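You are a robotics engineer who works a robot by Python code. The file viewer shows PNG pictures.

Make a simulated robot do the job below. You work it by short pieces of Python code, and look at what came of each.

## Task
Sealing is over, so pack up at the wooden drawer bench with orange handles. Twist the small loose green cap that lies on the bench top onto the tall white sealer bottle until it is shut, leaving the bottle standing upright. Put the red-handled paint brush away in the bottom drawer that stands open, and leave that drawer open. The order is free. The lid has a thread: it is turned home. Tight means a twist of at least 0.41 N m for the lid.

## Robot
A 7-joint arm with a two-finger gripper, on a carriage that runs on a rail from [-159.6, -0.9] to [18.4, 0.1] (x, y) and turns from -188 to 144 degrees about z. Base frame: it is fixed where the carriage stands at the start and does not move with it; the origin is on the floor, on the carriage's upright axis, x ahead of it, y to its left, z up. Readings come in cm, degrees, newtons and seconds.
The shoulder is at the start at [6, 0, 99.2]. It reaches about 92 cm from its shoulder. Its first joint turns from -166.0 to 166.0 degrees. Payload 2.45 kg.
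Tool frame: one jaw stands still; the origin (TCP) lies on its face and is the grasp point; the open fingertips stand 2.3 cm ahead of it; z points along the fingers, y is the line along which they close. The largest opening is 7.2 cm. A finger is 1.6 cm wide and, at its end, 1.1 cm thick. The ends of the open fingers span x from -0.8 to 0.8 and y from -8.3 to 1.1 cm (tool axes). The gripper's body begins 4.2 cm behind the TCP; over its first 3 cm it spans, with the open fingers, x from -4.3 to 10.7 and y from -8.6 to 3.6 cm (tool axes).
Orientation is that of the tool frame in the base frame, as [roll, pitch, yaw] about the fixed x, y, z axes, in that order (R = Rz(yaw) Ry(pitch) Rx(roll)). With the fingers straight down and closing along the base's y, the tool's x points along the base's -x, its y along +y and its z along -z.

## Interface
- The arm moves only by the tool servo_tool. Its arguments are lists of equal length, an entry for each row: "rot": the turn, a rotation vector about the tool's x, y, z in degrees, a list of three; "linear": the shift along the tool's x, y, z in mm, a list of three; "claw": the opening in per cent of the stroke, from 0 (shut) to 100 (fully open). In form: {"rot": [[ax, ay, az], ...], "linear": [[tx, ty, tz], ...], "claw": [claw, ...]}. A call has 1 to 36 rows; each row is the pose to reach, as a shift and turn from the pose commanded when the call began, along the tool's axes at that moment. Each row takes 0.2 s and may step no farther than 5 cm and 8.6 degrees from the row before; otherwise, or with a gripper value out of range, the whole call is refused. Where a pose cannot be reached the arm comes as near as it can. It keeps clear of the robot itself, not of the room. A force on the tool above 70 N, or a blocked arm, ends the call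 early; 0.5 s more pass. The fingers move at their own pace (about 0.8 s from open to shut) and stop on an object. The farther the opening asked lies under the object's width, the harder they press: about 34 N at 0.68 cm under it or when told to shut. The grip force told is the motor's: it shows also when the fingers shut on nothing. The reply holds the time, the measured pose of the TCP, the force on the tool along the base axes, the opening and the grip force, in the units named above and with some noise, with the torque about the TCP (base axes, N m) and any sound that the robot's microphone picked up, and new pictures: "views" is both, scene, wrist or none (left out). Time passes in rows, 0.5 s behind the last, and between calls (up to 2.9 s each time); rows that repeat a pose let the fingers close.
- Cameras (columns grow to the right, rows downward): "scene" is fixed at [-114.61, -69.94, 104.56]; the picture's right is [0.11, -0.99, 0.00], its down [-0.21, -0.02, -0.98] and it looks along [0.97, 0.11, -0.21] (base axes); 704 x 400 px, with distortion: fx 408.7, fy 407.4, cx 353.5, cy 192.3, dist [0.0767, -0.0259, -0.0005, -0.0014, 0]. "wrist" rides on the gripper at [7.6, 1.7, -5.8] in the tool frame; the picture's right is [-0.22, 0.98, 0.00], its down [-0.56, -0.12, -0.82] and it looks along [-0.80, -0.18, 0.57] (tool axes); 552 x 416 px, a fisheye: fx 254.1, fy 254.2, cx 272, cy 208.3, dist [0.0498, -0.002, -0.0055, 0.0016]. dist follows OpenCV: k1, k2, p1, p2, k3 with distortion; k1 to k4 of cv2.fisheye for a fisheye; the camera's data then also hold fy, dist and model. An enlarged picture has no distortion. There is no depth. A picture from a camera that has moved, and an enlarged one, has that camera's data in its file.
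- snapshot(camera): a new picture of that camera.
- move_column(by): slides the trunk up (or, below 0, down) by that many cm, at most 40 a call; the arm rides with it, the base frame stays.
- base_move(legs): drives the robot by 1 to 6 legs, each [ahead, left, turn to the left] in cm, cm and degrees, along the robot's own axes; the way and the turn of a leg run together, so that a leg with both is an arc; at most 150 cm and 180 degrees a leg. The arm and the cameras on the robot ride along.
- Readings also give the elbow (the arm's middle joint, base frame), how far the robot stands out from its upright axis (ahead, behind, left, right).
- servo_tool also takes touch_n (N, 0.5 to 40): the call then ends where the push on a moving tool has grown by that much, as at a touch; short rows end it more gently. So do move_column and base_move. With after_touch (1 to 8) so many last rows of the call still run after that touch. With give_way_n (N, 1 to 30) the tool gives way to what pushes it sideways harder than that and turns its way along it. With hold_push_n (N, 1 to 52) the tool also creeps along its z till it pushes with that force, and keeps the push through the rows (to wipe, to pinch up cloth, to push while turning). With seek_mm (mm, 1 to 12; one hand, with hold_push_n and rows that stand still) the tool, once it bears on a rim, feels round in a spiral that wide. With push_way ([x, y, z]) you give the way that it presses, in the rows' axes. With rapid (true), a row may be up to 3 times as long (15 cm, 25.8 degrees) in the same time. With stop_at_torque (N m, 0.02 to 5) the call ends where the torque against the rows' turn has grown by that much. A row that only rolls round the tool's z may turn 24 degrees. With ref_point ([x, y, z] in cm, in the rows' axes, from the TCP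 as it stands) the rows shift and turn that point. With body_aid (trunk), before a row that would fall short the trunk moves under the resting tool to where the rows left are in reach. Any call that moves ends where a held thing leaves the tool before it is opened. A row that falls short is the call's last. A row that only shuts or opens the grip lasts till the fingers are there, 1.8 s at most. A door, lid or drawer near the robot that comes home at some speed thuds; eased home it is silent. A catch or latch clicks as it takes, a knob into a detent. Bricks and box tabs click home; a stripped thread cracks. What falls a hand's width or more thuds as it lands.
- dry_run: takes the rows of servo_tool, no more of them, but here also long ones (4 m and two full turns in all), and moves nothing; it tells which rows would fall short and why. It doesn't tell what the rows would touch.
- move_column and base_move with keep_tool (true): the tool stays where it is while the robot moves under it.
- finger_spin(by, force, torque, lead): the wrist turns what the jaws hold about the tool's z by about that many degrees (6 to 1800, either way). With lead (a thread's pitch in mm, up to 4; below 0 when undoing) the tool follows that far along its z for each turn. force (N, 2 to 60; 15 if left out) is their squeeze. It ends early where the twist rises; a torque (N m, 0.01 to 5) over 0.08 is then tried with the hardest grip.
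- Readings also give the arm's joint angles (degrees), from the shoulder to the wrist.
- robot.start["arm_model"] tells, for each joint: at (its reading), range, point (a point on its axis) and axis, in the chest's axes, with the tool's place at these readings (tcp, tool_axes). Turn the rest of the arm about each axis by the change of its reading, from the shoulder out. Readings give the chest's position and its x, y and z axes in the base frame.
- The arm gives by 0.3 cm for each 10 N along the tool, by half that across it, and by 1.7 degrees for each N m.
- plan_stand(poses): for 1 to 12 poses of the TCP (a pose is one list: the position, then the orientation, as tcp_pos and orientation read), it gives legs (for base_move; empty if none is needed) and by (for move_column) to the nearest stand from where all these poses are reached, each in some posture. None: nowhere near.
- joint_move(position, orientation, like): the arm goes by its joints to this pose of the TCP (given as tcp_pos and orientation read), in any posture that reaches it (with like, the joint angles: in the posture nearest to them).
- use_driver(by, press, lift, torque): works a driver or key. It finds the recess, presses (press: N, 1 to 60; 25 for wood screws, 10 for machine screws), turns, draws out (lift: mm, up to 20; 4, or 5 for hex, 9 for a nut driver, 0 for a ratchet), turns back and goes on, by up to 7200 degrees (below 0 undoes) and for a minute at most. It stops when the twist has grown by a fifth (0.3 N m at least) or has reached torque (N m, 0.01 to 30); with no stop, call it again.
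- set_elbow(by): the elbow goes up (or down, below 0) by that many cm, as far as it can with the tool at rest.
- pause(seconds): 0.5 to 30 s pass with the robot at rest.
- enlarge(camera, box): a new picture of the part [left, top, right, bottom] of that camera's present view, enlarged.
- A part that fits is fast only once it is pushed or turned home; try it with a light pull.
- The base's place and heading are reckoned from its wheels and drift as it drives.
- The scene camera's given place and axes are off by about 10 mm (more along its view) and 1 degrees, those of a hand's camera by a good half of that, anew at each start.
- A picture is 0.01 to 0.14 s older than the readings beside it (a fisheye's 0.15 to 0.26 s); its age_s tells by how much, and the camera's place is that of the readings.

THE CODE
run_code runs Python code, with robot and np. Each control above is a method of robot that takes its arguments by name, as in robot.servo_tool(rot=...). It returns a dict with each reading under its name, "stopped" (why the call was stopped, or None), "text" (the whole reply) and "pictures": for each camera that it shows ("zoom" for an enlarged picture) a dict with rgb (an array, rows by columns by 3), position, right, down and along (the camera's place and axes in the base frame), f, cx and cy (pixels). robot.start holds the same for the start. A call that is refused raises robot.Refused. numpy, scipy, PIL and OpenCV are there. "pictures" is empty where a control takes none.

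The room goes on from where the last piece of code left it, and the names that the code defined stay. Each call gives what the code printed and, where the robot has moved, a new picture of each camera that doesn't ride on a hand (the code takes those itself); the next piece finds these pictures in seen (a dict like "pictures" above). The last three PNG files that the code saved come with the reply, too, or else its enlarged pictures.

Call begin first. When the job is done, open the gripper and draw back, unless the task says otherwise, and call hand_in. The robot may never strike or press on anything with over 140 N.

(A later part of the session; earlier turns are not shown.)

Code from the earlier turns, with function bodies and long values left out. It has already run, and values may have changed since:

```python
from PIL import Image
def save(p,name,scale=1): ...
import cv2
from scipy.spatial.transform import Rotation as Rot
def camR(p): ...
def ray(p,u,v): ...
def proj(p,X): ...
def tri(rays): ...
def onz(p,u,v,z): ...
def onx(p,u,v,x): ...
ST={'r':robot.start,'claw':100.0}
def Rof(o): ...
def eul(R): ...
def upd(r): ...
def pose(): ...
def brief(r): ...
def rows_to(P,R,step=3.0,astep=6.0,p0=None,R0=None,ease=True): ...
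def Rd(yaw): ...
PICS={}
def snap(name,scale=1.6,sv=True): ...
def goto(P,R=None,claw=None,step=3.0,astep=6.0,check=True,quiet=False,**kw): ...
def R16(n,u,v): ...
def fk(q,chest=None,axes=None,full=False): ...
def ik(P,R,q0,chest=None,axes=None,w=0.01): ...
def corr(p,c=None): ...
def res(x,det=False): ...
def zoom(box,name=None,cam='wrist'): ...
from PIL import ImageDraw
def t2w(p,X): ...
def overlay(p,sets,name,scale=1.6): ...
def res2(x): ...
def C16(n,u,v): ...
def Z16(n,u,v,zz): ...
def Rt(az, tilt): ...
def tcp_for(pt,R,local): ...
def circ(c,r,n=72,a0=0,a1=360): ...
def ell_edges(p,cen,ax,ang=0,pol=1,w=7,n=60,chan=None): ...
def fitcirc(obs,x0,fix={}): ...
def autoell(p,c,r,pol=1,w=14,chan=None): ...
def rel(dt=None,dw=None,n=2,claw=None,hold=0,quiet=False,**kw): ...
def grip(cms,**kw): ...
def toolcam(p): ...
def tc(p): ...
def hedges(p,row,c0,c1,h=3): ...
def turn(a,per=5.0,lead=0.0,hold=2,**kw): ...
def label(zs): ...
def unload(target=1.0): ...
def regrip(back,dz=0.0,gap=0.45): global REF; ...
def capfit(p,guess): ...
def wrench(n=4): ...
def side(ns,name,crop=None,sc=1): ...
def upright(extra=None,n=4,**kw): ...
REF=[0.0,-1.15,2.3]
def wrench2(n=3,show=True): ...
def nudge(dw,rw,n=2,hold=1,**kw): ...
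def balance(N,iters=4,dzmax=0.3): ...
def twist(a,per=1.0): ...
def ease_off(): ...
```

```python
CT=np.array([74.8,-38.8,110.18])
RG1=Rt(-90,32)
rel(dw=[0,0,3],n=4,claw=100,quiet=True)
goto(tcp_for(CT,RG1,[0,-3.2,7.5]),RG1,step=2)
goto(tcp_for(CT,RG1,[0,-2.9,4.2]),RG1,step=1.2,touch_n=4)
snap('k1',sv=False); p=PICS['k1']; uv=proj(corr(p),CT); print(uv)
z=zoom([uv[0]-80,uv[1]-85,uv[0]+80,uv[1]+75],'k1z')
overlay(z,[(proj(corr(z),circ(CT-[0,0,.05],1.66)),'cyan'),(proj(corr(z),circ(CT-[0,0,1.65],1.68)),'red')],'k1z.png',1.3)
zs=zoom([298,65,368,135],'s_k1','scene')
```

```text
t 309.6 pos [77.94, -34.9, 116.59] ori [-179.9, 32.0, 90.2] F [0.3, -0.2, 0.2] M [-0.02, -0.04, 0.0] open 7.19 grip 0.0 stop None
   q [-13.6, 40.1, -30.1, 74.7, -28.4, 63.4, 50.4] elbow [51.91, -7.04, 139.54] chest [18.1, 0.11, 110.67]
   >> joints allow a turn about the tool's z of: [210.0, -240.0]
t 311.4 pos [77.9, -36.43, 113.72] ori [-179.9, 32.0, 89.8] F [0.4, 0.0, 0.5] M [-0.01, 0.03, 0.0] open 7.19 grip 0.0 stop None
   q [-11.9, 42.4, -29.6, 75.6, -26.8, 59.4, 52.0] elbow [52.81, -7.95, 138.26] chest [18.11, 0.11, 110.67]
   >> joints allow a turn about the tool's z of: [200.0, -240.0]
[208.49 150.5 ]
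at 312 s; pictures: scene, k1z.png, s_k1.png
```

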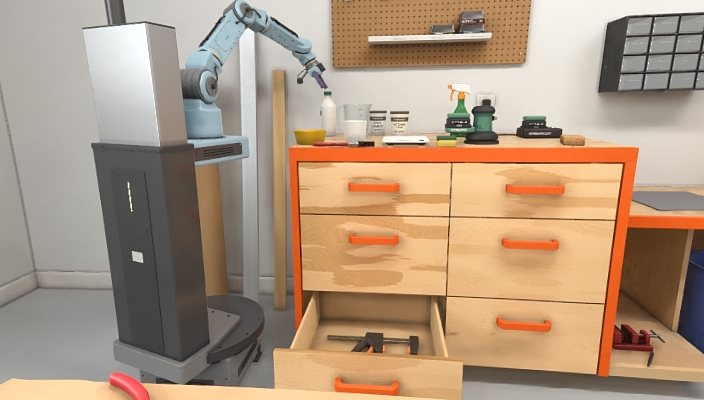

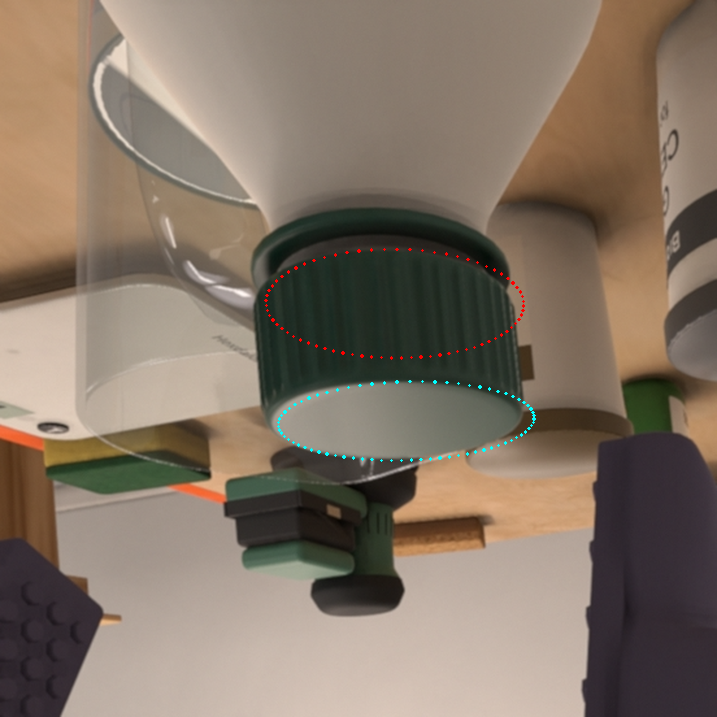

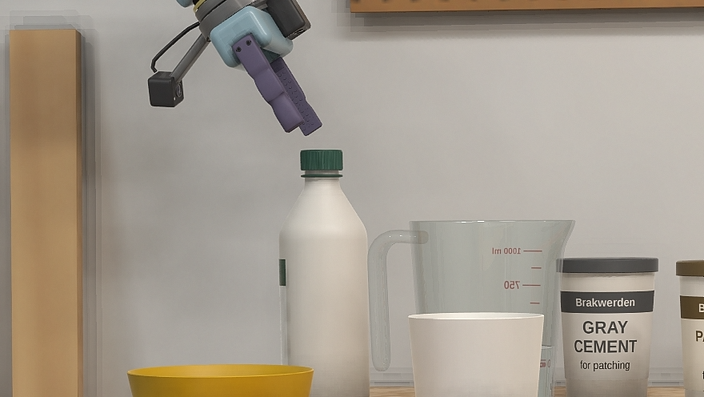

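```python
P,R=pose(); cl=R.T@(CT-P)+[0,-0.13,0]; print(cl)
rel(dt=cl-np.array([0,-2.1,1.05]),n=7,hold=2,touch_n=3,claw=75)
z=zoom([130,105,300,275],'k2z'); zt=tc(z)
overlay(z,[(proj(corr(zt),(circ([0,0,-.05],1.66)@pose()[1])+[0,-2.1,1.05]),'cyan')],'k2z.png',1.3)
zs=zoom([308,72,348,112],'s_k2','scene')
```

```text
[-0.14 -3.19  4.28]
t 314.1 pos [76.73, -38.33, 111.12] ori [-179.8, 32.0, 89.8] F [0.0, 0.0, 0.6] M [0.03, 0.0, -0.01] open 5.39 grip 0.1 stop None
   q [-9.9, 43.4, -29.2, 78.6, -25.3, 53.7, 53.3] elbow [53.42, -9.13, 138.01] chest [18.11, 0.11, 110.67]
   >> mean force: [0.12, 0.35, -0.32]
   >> joints allow a turn about the tool's z of: [200.0, -240.0]
at 314 s; pictures: scene, k2z.png, s_k2.png
```

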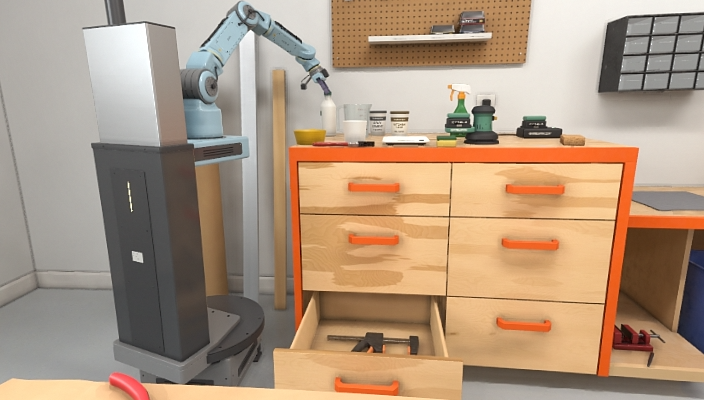

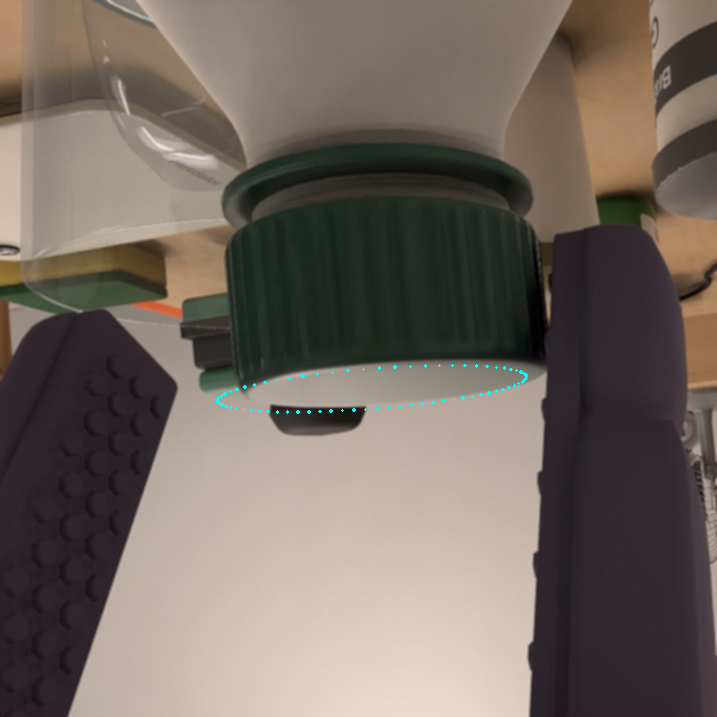

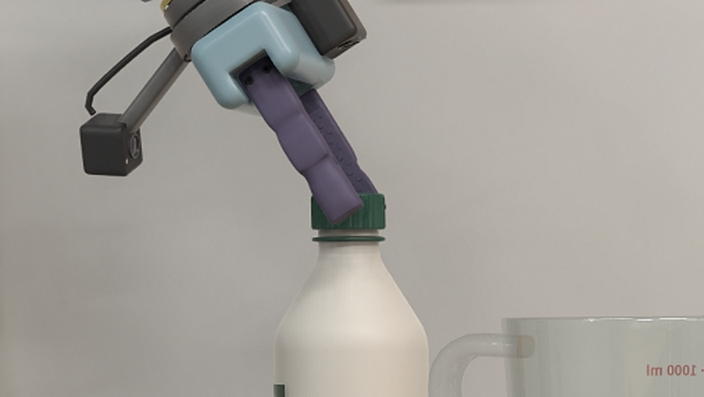

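```python
rel(dt=[0,-0.18,0],dw=[0,0,-0.15],n=2,hold=2,claw=58,quiet=True)
grip([3.8,3.4,3.1,2.7,2.3,2.3,2.3])
PG,RGm=pose(); z=zoom([130,105,300,275],'k3z')
rel(dw=[0,0,1.5],n=6,hold=4)
z=zoom([130,105,300,275],'k4z')
zs=zoom([298,75,368,145],'s_k4','scene'); side(['k3z','k4z'],'o2.png')
```

```text
t 317.0 pos [76.4, -38.28, 110.76] ori [-179.8, 32.0, 89.8] F [-0.5, -0.9, -0.7] M [-0.01, 0.02, -0.01] open 3.24 grip 31.1 stop None
   q [-10.0, 43.4, -29.3, 79.2, -25.2, 53.1, 53.5] elbow [53.01, -8.95, 137.58] chest [18.11, 0.11, 110.67]
   >> mean force: [-0.28, 0.06, 0.03]
   >> joints allow a turn about the tool's z of: [200.0, -240.0]
t 319.1 pos [76.51, -38.34, 112.33] ori [-179.9, 31.9, 89.7] F [-0.3, -1.2, -4.1] M [-0.02, -0.06, -0.01] open 3.24 grip 30.9 stop None
   q [-9.9, 42.3, -29.4, 78.2, -25.6, 55.3, 52.1] elbow [52.56, -8.74, 138.25] chest [18.13, 0.1, 110.67]
   >> mean force: [0.24, 0.2, -3.32]
   >> joints allow a turn about the tool's z of: [200.0, -240.0]
at 319 s; pictures: scene, k4z.png, s_k4.png, o2.png
```

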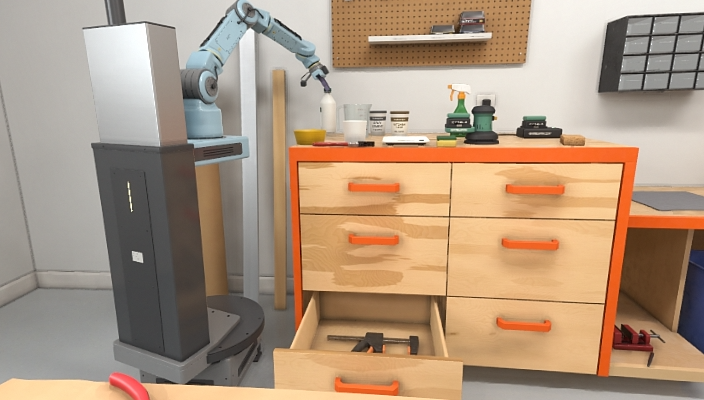

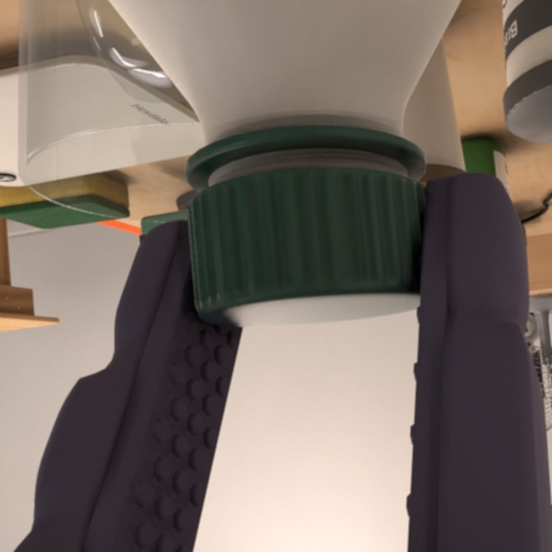

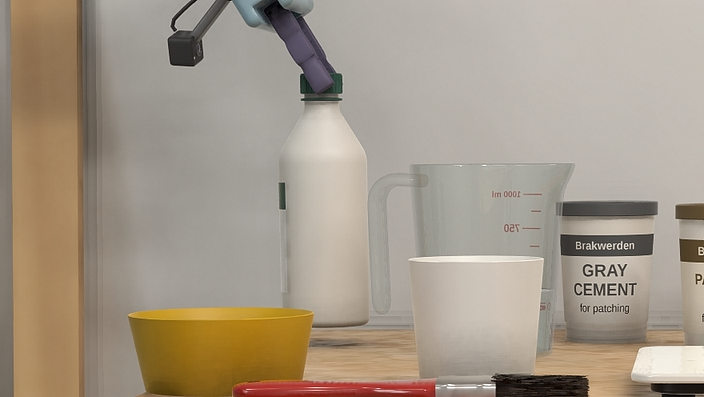

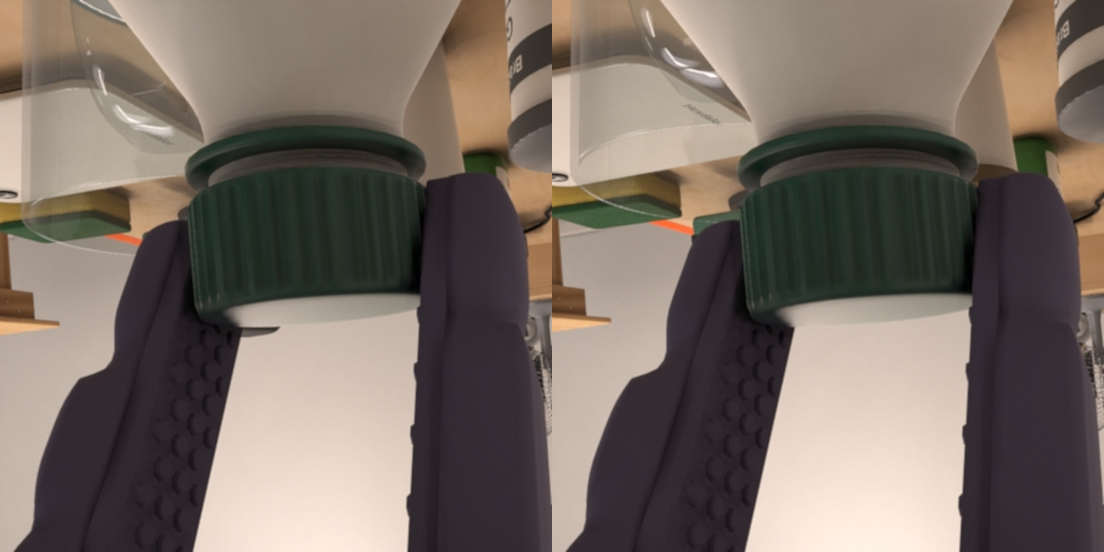

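```python
P,R=pose(); cl=np.array([0,-1.63,1.0]); cw=P+R@cl; print(cw)
R1=Rot.from_euler('z',42,degrees=True).as_matrix()@R
R2=Rot.from_euler('z',82,degrees=True).as_matrix()@R
goto(tcp_for([81.0,-41.2,cw[2]],R1,cl),R1,step=1.0,astep=4)
goto(tcp_for([84.7,-44.7,cw[2]],R2,cl),R2,step=1.0,astep=4)
rel(n=1,hold=3)
zs=zoom([305,75,375,145],'s_k5','scene')
P,R=pose(); print('tilt',np.degrees(np.arccos(-R[2,2])),np.degrees(np.arcsin(R[2,1])),'above',P[2]-PG[2])
```

```text
[ 74.88 -38.86 111.48]
t 322.7 pos [81.99, -39.79, 112.36] ori [-179.9, 31.7, 131.7] F [-0.1, -0.3, -3.6] M [0.04, -0.05, -0.05] open 3.24 grip 31.2 stop None
   q [7.5, 40.9, -5.3, 75.5, -20.5, 39.2, 14.6] elbow [49.49, -16.19, 138.53] chest [18.13, 0.11, 110.67]
   >> joints allow a turn about the tool's z of: [220.0, -210.0]
t 326.2 pos [84.21, -42.84, 112.35] ori [-179.7, 31.8, 171.5] F [0.0, 0.0, -4.0] M [0.08, -0.01, 0.01] open 3.24 grip 31.2 stop None
   q [28.8, 49.7, 24.3, 61.6, -18.5, 49.3, -38.6] elbow [46.72, -25.93, 134.16] chest [18.13, 0.09, 110.67]
   >> joints allow a turn about the tool's z of: [250.0, -150.0]
t 327.1 pos [84.22, -42.81, 112.35] ori [-179.7, 31.8, 171.5] F [0.2, 0.0, -3.2] M [0.06, 0.04, -0.03] open 3.24 grip 30.8 stop None
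   q [28.8, 49.7, 24.3, 61.7, -18.5, 49.3, -38.6] elbow [46.69, -25.93, 134.32] chest [18.13, 0.1, 110.67]
   >> mean force: [-0.04, -0.15, -3.38]
   >> joints allow a turn about the tool's z of: [250.0, -150.0]
tilt 31.801266692084475 -0.25496748438958666 above 1.5899999999999892
at 327 s; pictures: scene, s_k5.png
```

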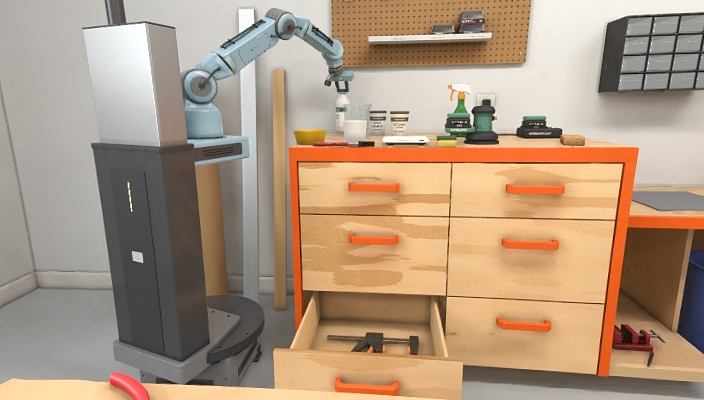

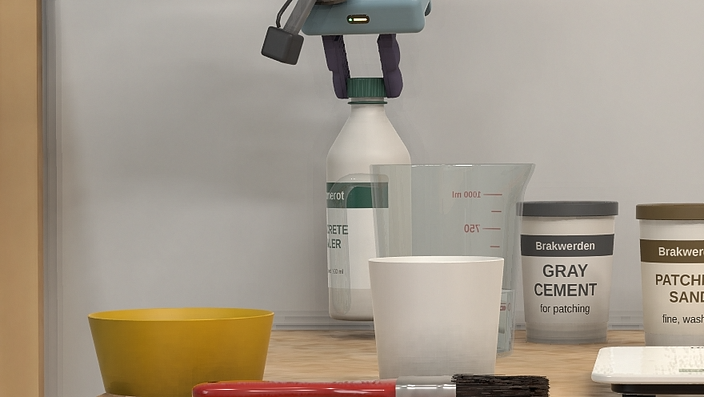

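```python
rel(dw=[0,0,-1.1],n=5,hold=2,touch_n=3)
ok=False
for i in range(8):
    r=rel(dw=[0,0,-0.12],n=1,hold=3,quiet=True); F=r['mean force']; print(r['tcp_pos'],F)
    if F[2]>-0.8: ok=True; break
if ok:
    grip([2.9,3.2,3.5,4.0,5.0,6.0,6.0])
    rel(dt=[0,0.8,0],n=3,hold=1,quiet=True)
    rel(dt=[0,0.6,-6],n=7,claw=100)
    snap('k6')
    zs=zoom([290,85,400,150],'s_k6','scene')
```

```text
t 328.7 pos [84.32, -42.74, 111.19] ori [-179.7, 31.8, 171.5] F [-0.5, 0.5, -3.4] M [0.03, -0.01, 0.0] open 3.24 grip 31.0 stop None
   q [28.9, 50.3, 24.3, 62.5, -18.2, 47.6, -38.2] elbow [46.63, -26.11, 133.9] chest [18.13, 0.1, 110.67]
   >> mean force: [0.37, 0.2, -3.97]
   >> joints allow a turn about the tool's z of: [250.0, -150.0]
[84.39, -42.92, 111.06] [0.36, -0.18, -3.37]
[84.23, -42.86, 111.02] [0.34, 0.28, -3.77]
[84.38, -42.94, 110.8] [0.23, 0.12, -2.73]
[84.38, -42.95, 110.8] [0.12, -0.32, -0.49]
t 334.5 pos [84.22, -42.87, 110.73] ori [-179.7, 32.0, 172.0] F [0.4, -0.9, 0.0] M [0.0, 0.02, 0.0] open 5.97 grip 0.1 stop None
   q [29.1, 50.7, 24.5, 62.6, -18.1, 47.2, -38.7] elbow [46.94, -26.16, 133.63] chest [18.11, 0.11, 110.67]
   >> mean force: [0.19, -0.11, -0.02]
   >> joints allow a turn about the tool's z of: [250.0, -150.0]
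t 337.1 pos [81.46, -40.88, 115.77] ori [-179.7, 32.0, 172.0] F [0.2, 0.6, 0.2] M [0.0, -0.02, -0.03] open 7.17 grip 0.1 stop None
   q [31.3, 42.8, 25.5, 69.4, -16.8, 48.5, -38.7] elbow [43.9, -24.43, 137.79] chest [18.1, 0.12, 110.67]
   >> joints allow a turn about the tool's z of: [260.0, -150.0]
at 338 s; pictures: scene, k6.png, s_k6.png
```

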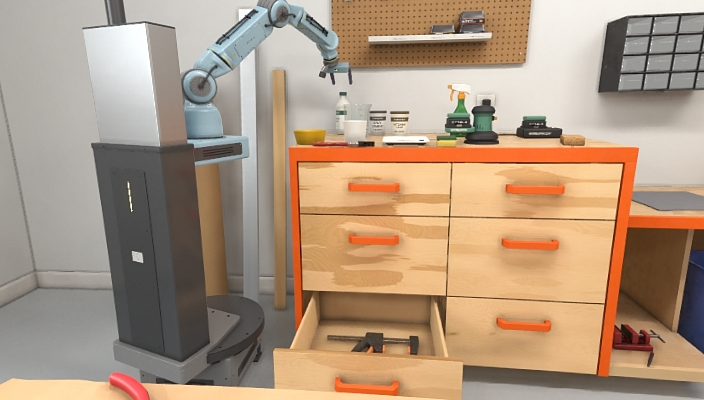

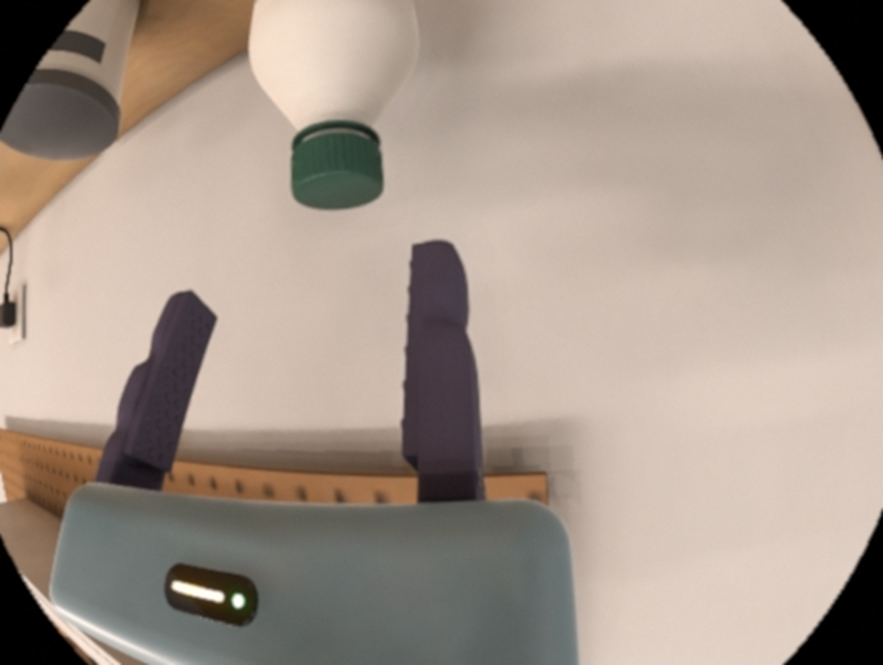

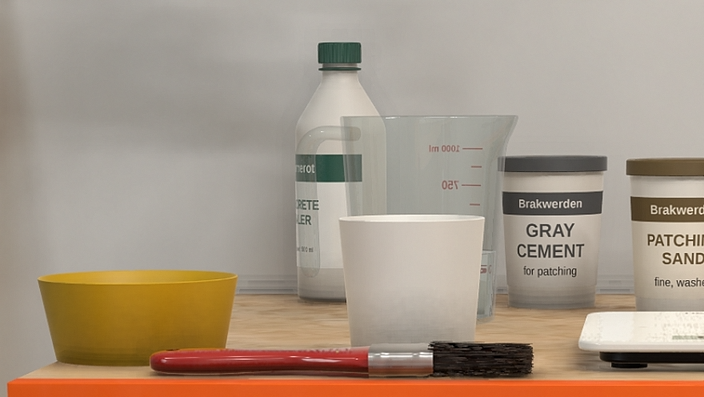

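```python
goto([60,-38,120],Rd(170),quiet=True)
goto([48,-45,120],Rd(150),quiet=True)
r=upd(robot.base_move(legs=[[0,0,20],[-22,0,0]])); brief(r); print(r['robot x, y, heading'])
snap('m0')
goto([10,-52,110],Rd(100)); snap('m1')
```

```text
t 345.3 pos [39.89, -32.03, 119.88] ori [179.7, 0.0, 170.2] F [0.2, 0.1, -0.8] M [0.06, 0.01, 0.05] open 7.17 grip 0.2 stop None
   q [49.4, 21.4, 11.7, 91.8, -27.1, 79.8, -49.5] elbow [14.83, -13.24, 146.92] chest [-3.86, 0.05, 110.4]
[-3.76, 0.08, 0.3]
t 350.6 pos [10.14, -52.17, 109.85] ori [179.9, -0.2, 100.2] F [-0.2, -0.1, -0.8] M [-0.01, -0.02, 0.03] open 7.17 grip 0.0 stop None
   q [73.8, 31.0, -11.5, 94.2, -10.5, 65.2, -25.6] elbow [8.27, -23.26, 143.54] chest [-3.9, 0.05, 110.4]
   >> joints allow a turn about the tool's z of: [300.0, -180.0]
at 351 s; pictures: scene, m0.png, m1.png
```

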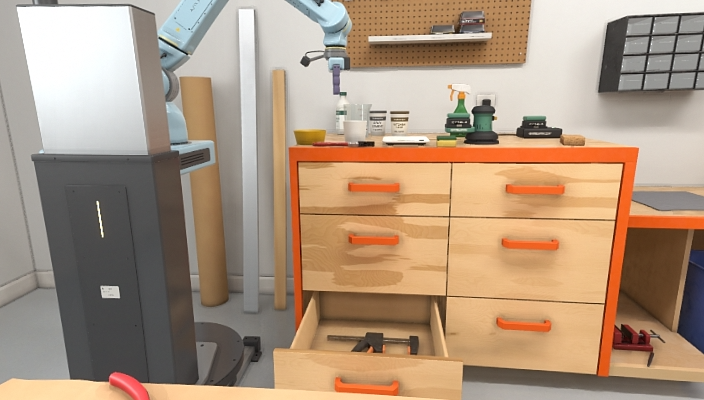

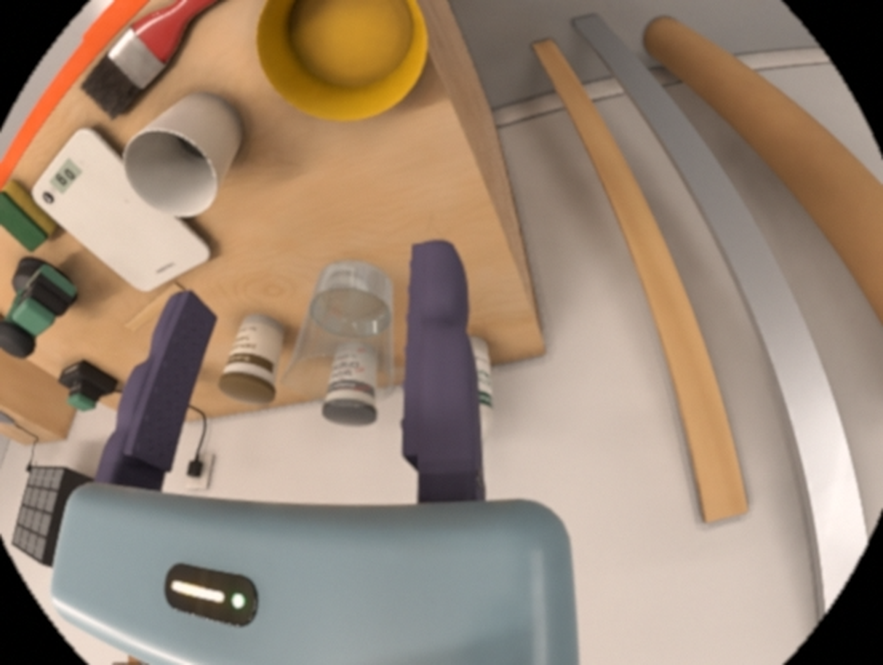

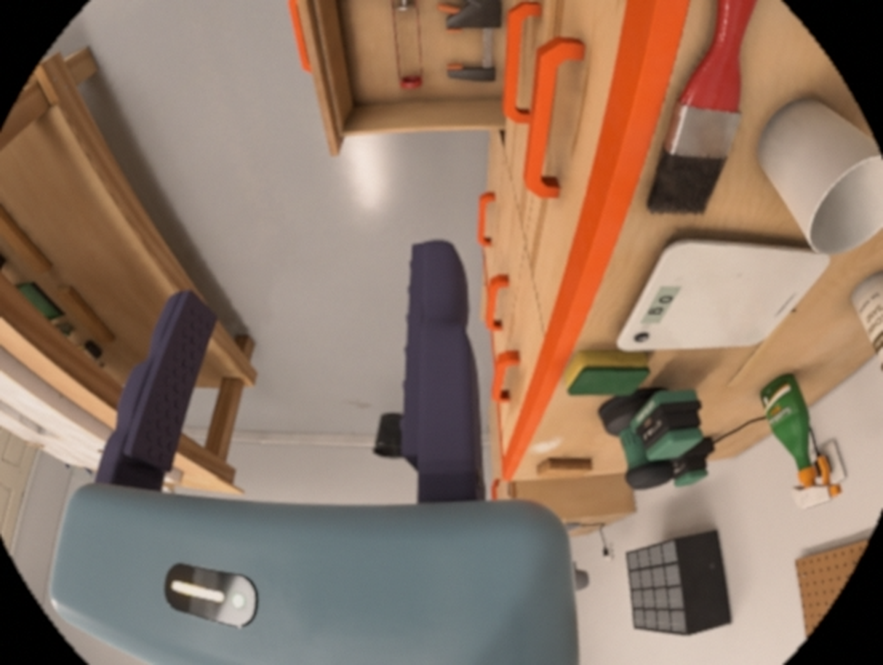

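```python
goto([2,-52,108],Rt(-90,-25),quiet=True)
r=upd(robot.move_column(by=-32)); brief(r)
snap('m2')
z=zoom([130,0,420,260],'m2z')
```

```text
t 357.5 pos [1.84, -51.94, 76.12] ori [-179.8, -24.8, 89.5] F [-0.8, -0.4, 0.0] M [0.02, 0.02, 0.0] open 7.17 grip 0.1 stop None
   q [83.2, 42.2, -12.3, 79.5, -24.7, 101.0, -37.1] elbow [5.08, -29.85, 105.8] chest [-3.68, -0.09, 78.54]
at 358 s; pictures: scene, m2.png, m2z.png
```

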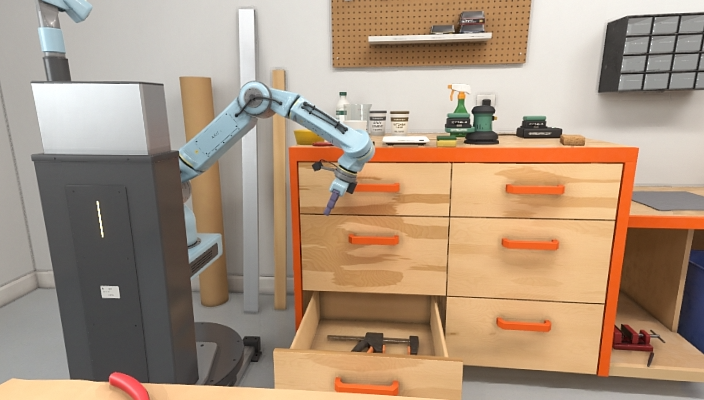

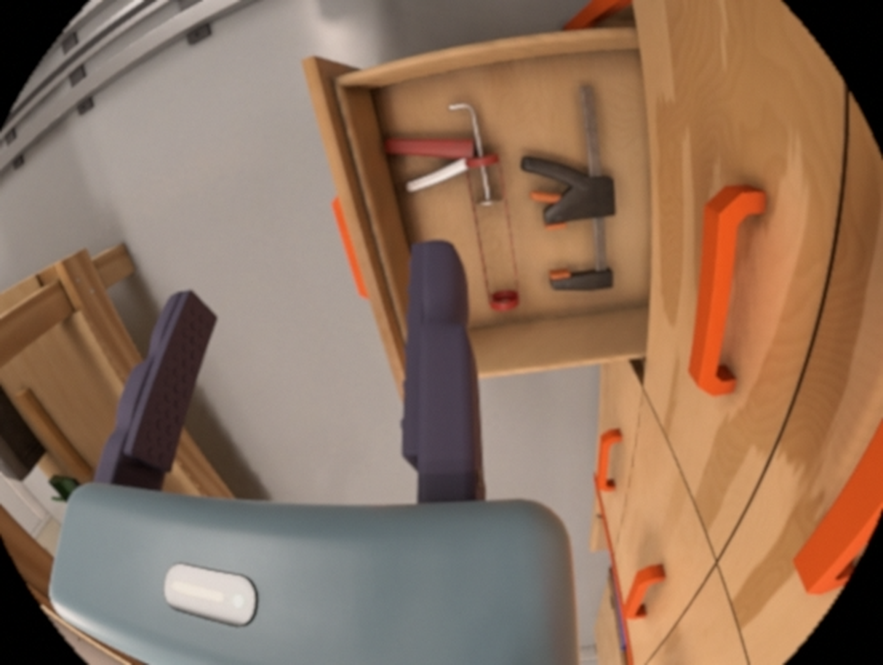

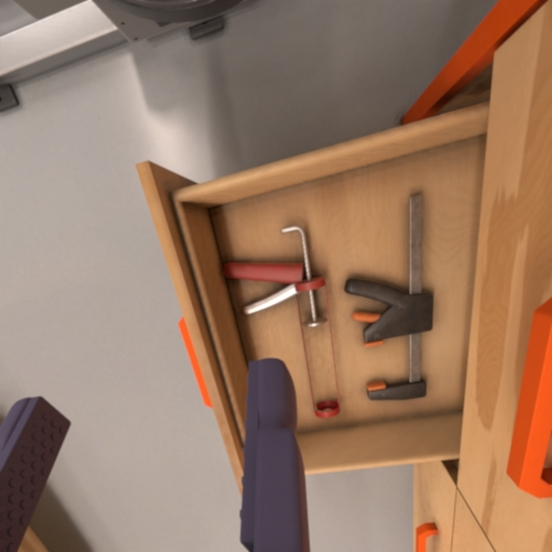

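```python
goto([8,-58,58],Rt(-90,-25)); snap('m3')
goto([4,-72,58],Rt(-90,-35)); snap('m4')
```

```text
t 360.7 pos [8.05, -57.87, 58.02] ori [-179.8, -24.9, 90.0] F [0.4, -0.3, -0.4] M [-0.03, 0.0, 0.01] open 7.17 grip 0.0 stop None
   q [80.1, 65.5, -10.3, 64.2, -16.0, 91.0, -28.4] elbow [8.14, -38.32, 92.01] chest [-3.68, -0.08, 78.54]
   >> joints allow a turn about the tool's z of: [280.0, -170.0]
Traceback (most recent call last):
  File "code61", line 3, in <module>
    goto([4,-72,58],Rt(-90,-35)); snap('m4')
    ~~~~^^^^^^^^^^^^^^^^^^^^^^^^
  File "code4", line 9, in goto
    raise RuntimeError('DRY: '+d['text'])
RuntimeError: DRY: would fall short: row 4, 5, 6, 7, 8 (row 4: the arm is stretched; short by 0.9 cm and 1.0 degrees; no clear posture reaches the last pose from here; with body_aid the robot looks for a place from which the rows are in reach)
at 361 s; pictures: scene, m3.png
```

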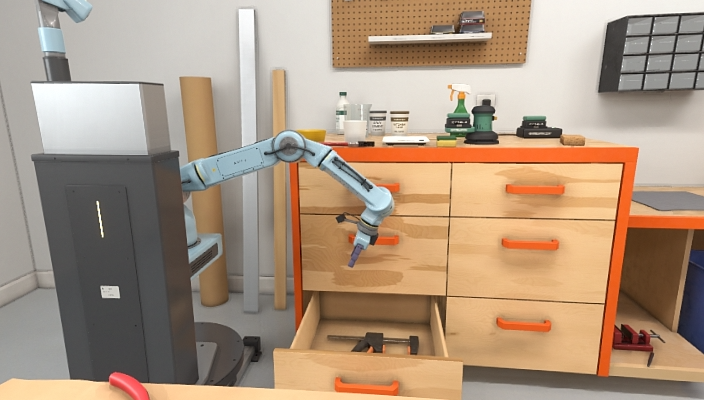

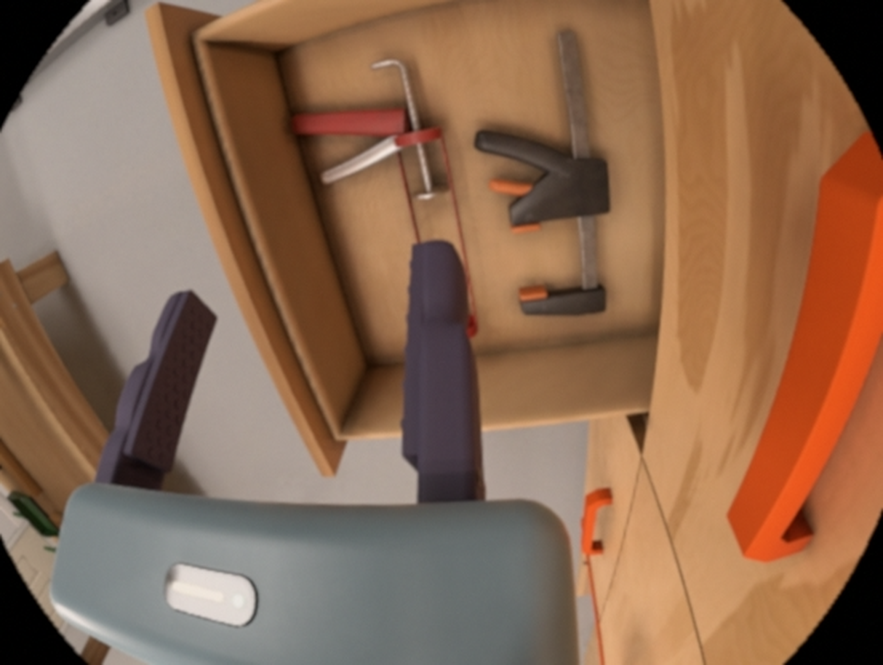

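```python
goto([-2,-60,55],Rt(-90,-22)); snap('m4')
```

```text
t 362.8 pos [-1.85, -60.01, 54.91] ori [179.7, -22.0, 90.1] F [0.0, 1.6, -0.1] M [0.0, -0.02, 0.0] open 7.17 grip 0.1 stop None
   q [88.8, 70.1, -11.2, 58.9, -16.3, 88.0, -34.9] elbow [2.45, -39.47, 88.9] chest [-3.68, -0.08, 78.54]
   >> joints allow a turn about the tool's z of: [280.0, -160.0]
at 363 s; pictures: scene, m4.png
```

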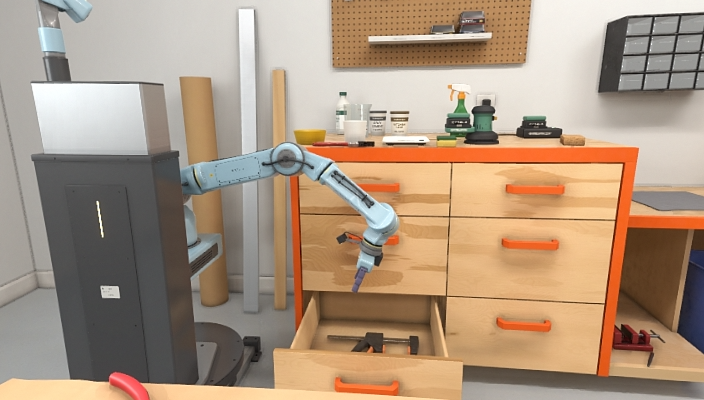

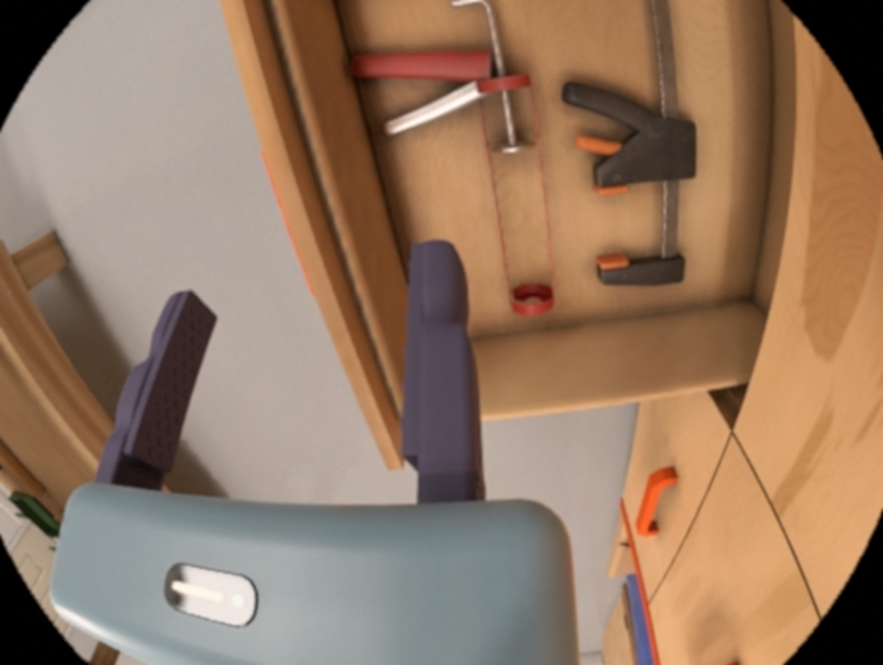

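```python
T={'floor front-left':{'m2':(372,90),'m3':(279,54)},
'rim front-left':{'m2':(340,82),'m3':(199,40)},
'panel top left':{'m2':(304,59),'m3':(147,10)},
'panel top right':{'m3':(324,476),'m4':(391,469)},
'gun handle end':{'m2':(386,146),'m3':(293,124),'m4':(353,66)},
'trigger end':{'m2':(408,187),'m3':(322,179),'m4':(387,128)},
'plunger':{'m2':(489,202),'m3':(429,194),'m4':(513,149)},
'hook':{'m2':(450,107),'m3':(374,66),'m4':(454,3)},
'nose':{'m2':(505,300),'m4':(532,299)},
'clamp grip end':{'m2':(522,162),'m3':(476,139),'m4':(563,92)},
'clamp trigger':{'m2':(531,196),'m3':(491,185),'m4':(576,142)},
'clamp jaw':{'m2':(550,275),'m3':(521,294),'m4':(598,262)},
'bar end':{'m2':(586,86),'m3':(568,31)},
'cab corner':{'m2':(645,358),'m3':(649,413),'m4':(746,384)},
'handle low end':{'m2':(705,393),'m3':(752,558)},
}
for k,o in T.items(): print(k,*tri([C16(n,*uv) for n,uv in o.items()]))
def topview(p,z,x0,x1,y0,y1,s=14):
    xs=np.arange(x1,x0,-1/s); ys=np.arange(y1,y0,-1/s); X,Y=np.meshgrid(xs,ys,indexing='ij')
    uv=proj(corr(p),np.stack([X.ravel(),Y.ravel(),np.full(X.size,z)],1)).reshape(X.shape+(2,)).astype(np.float32)
    im=cv2.remap(p['rgb'],uv[...,0],uv[...,1],cv2.INTER_CUBIC); im=Image.fromarray(im); d=ImageDraw.Draw(im)
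    for x in range(int(np.ceil(x0/5))*5,int(x1)+1,5): d.line([0,(x1-x)*s,im.width,(x1-x)*s],fill=(0,0,255),width=1); d.text((2,(x1-x)*s),str(x),fill='black')
    for y in range(int(np.ceil(y0/5))*5,int(y1)+1,5): d.line([(y1-y)*s,0,(y1-y)*s,im.height],fill=(0,0,255),width=1); d.text(((y1-y)*s+2,2),str(y),fill='black')
    return im
```

```text
floor front-left [-11.24 -40.81  16.84] [0.06, 0.06]
rim front-left [-11.44 -40.45  32.55] [0.15, 0.15]
panel top left [-13.93 -36.77  35.79] [0.02, 0.02]
panel top right [-13.59 -88.76  35.94] [0.01, 0.01]
gun handle end [-10.47 -50.07  19.64] [0.1, 0.11, 0.02]
trigger end [ -8.45 -57.17  20.27] [0.03, 0.02, 0.01]
plunger [  3.61 -61.45  21.12] [0.16, 0.16, 0.06]
hook [  0.47 -46.26  20.14] [0.1, 0.07, 0.05]
nose [  3.9  -79.97  18.85] [0.01, 0.01]
clamp grip end [  9.71 -56.45  18.77] [0.06, 0.12, 0.08]
clamp trigger [ 10.47 -61.91  18.94] [0.19, 0.14, 0.06]
clamp jaw [ 12.45 -76.56  17.97] [0.14, 0.08, 0.06]
bar end [ 21.04 -45.91  20.07] [0.16, 0.16]
cab corner [ 24.34 -83.95  34.98] [0.52, 0.17, 0.37]
handle low end [ 20.93 -71.67  58.3 ] [0.01, 0.01]
at 363 s; pictures: none, as the robot has not moved
```

```python
topview(PICS['m3'],17.0,-16,34,-90,-34,15).save('o1.png')
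topview(PICS['m4'],18.5,-16,34,-90,-34,15).save('o2.png')
```

```text
at 363 s; pictures: o1.png, o2.png
```

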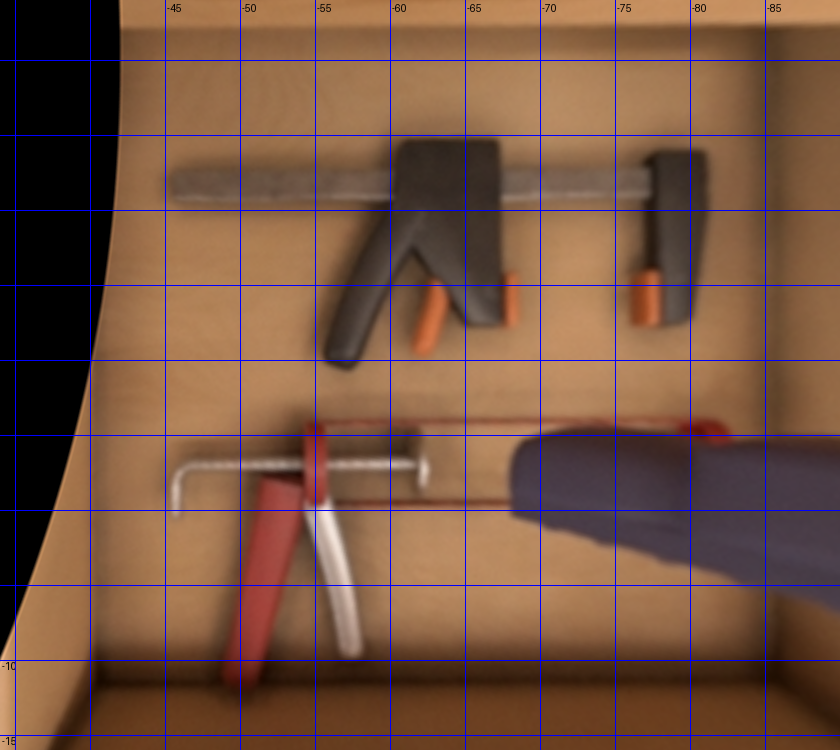

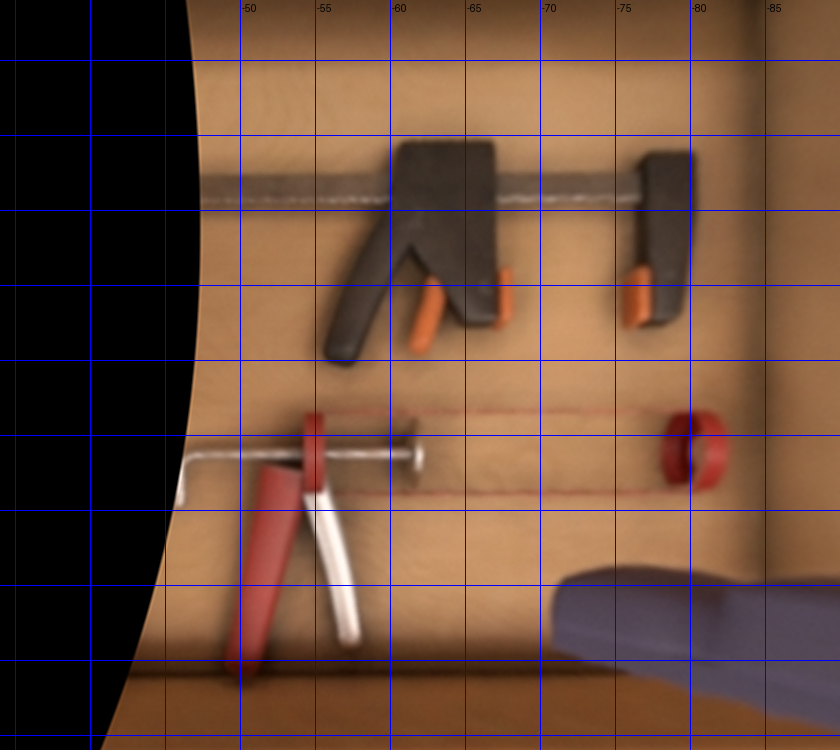

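```python
zs=zoom([320,185,420,300],'s_wr','scene')
goto([0,-52,78],Rd(90),quiet=True)
r=upd(robot.move_column(by=28)); brief(r)
goto([26,-53,112],Rt(-90,-12)); snap('n1')
z=zoom([130,0,400,220],'n1z')
```

```text
t 370.1 pos [-0.02, -52.19, 106.0] ori [179.9, -0.3, 90.2] F [-0.3, 0.1, 0.5] M [-0.01, 0.02, -0.02] open 7.17 grip 0.0 stop None
   q [84.0, 30.4, -12.6, 95.1, -10.0, 65.2, -27.0] elbow [3.94, -23.83, 139.74] chest [-3.8, -0.02, 106.32]
t 373.4 pos [25.87, -53.01, 111.95] ori [-179.6, -11.6, 89.7] F [0.1, -0.2, 0.4] M [0.01, 0.0, 0.0] open 7.17 grip 0.0 stop None
   q [62.1, 40.8, -10.3, 65.2, -22.2, 103.6, -14.5] elbow [15.37, -26.15, 134.54] chest [-3.8, -0.02, 106.33]
   >> joints allow a turn about the tool's z of: [260.0, -180.0]
at 374 s; pictures: scene, s_wr.png, n1.png, n1z.png
```

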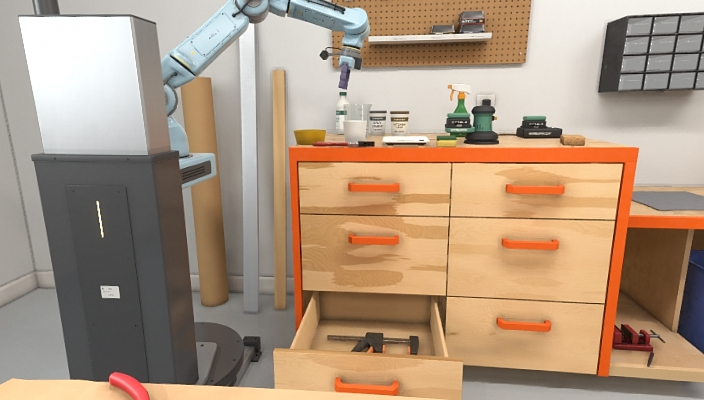

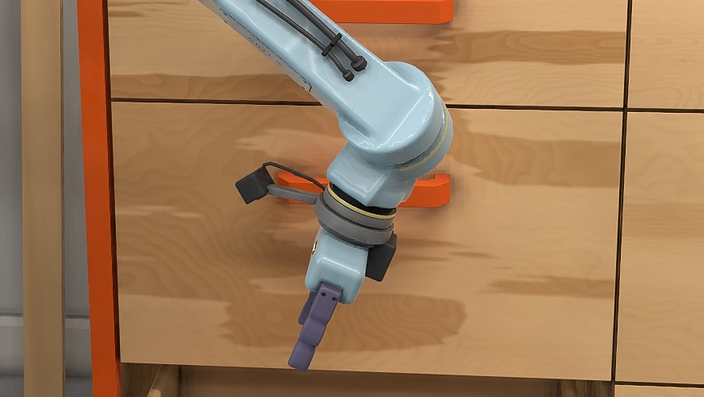

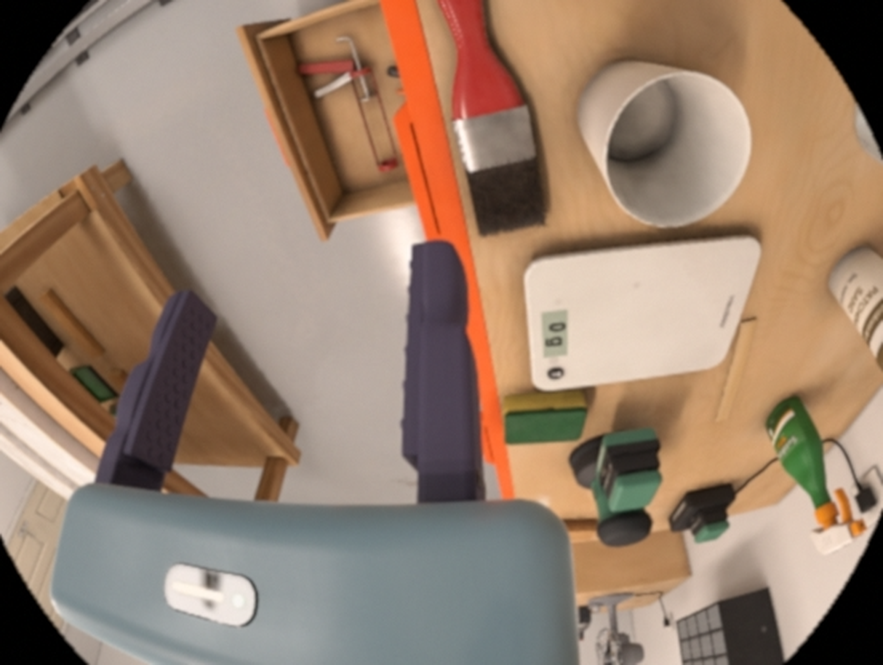

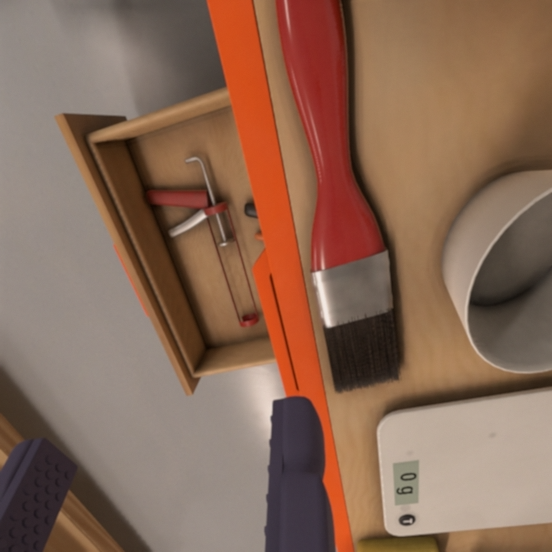

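```python
goto([30.5,-44,110],Rt(-90,-12)); snap('n2')
print('ferrule corner',tri([C16('n1',454,121),ray(corr(PICS['n1z']),312,272)]))
topview(PICS['n2'],91.2,18,48,-72,-30,20).save('o1.png')
```

```text
t 375.6 pos [30.47, -43.91, 110.16] ori [180.0, -12.1, 89.9] F [0.1, 0.0, -0.5] M [0.02, -0.02, -0.01] open 7.17 grip 0.1 stop None
   q [54.4, 32.3, -8.1, 84.4, -15.6, 88.8, -1.2] elbow [16.16, -20.37, 138.65] chest [-3.81, -0.01, 106.52]
   >> joints allow a turn about the tool's z of: [260.0, -200.0]
ferrule corner (array([ 28.04, -46.62, 118.64]), [0.0, 0.0])
at 376 s; pictures: scene, n2.png, o1.png
```

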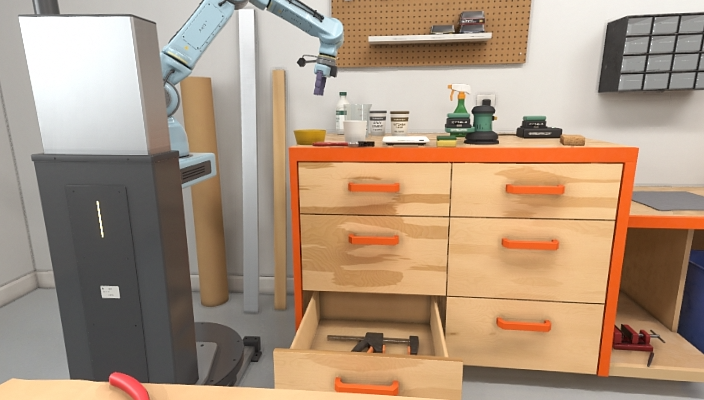

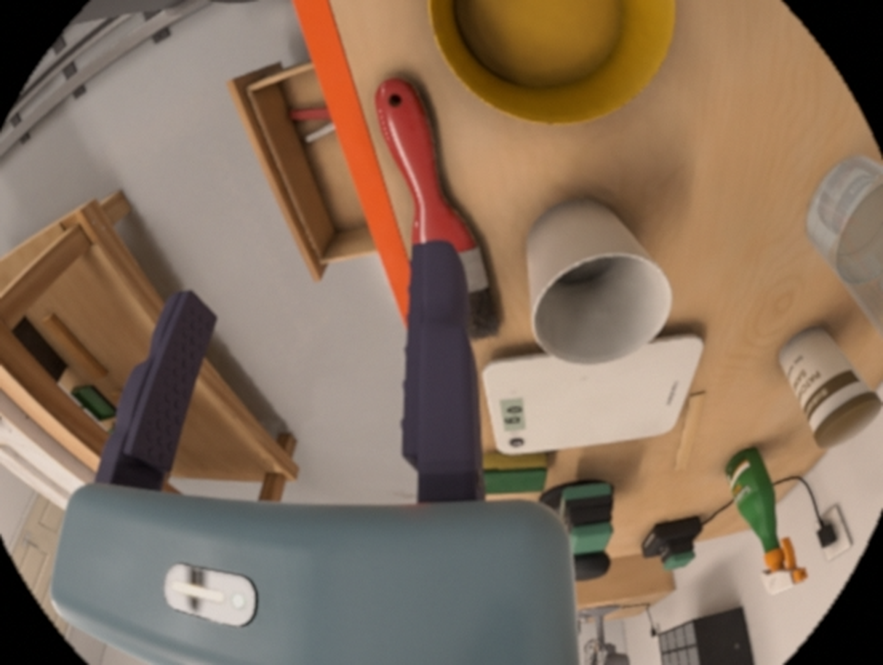

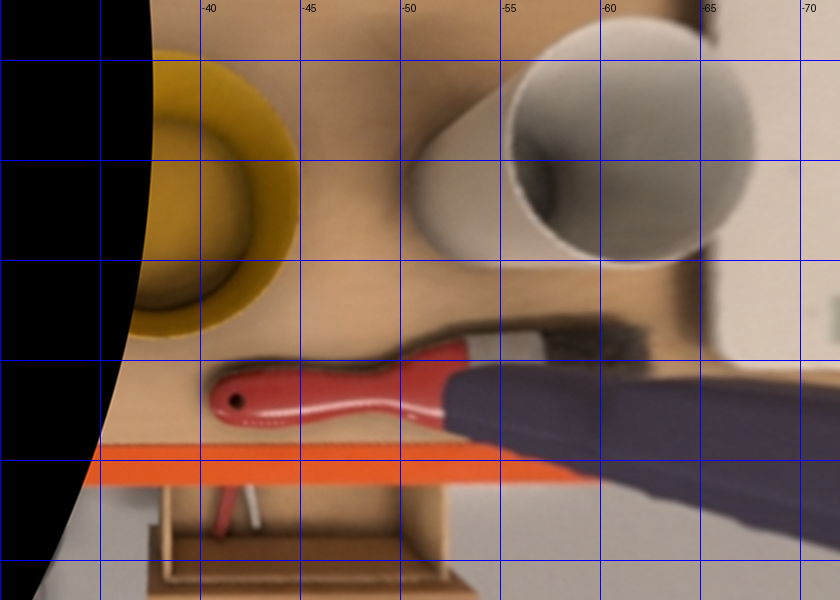

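```python
RW=Rd(95); WP=np.array([28.45,-48.6,91.0])
goto(tcp_for(WP,RW,[0,-1.6,11]),RW,step=2,claw=58)
snap('n3'); z=zoom([150,20,330,220],'n3z')
topview(PICS['n3'],91.1,20,40,-66,-36,28).save('o1.png')
zs=zoom([290,85,400,150],'s_n3','scene')
```

```text
t 378.1 pos [30.3, -48.5, 101.94] ori [180.0, -0.1, 94.9] F [0.1, 0.0, 0.1] M [0.04, 0.0, 0.03] open 4.17 grip 0.1 stop None
   q [54.2, 37.8, -9.4, 89.0, -9.9, 63.0, 2.4] elbow [18.24, -22.68, 136.39] chest [-3.8, -0.01, 106.52]
   >> joints allow a turn about the tool's z of: [270.0, -210.0]
at 379 s; pictures: scene, n3z.png, o1.png, s_n3.png
```

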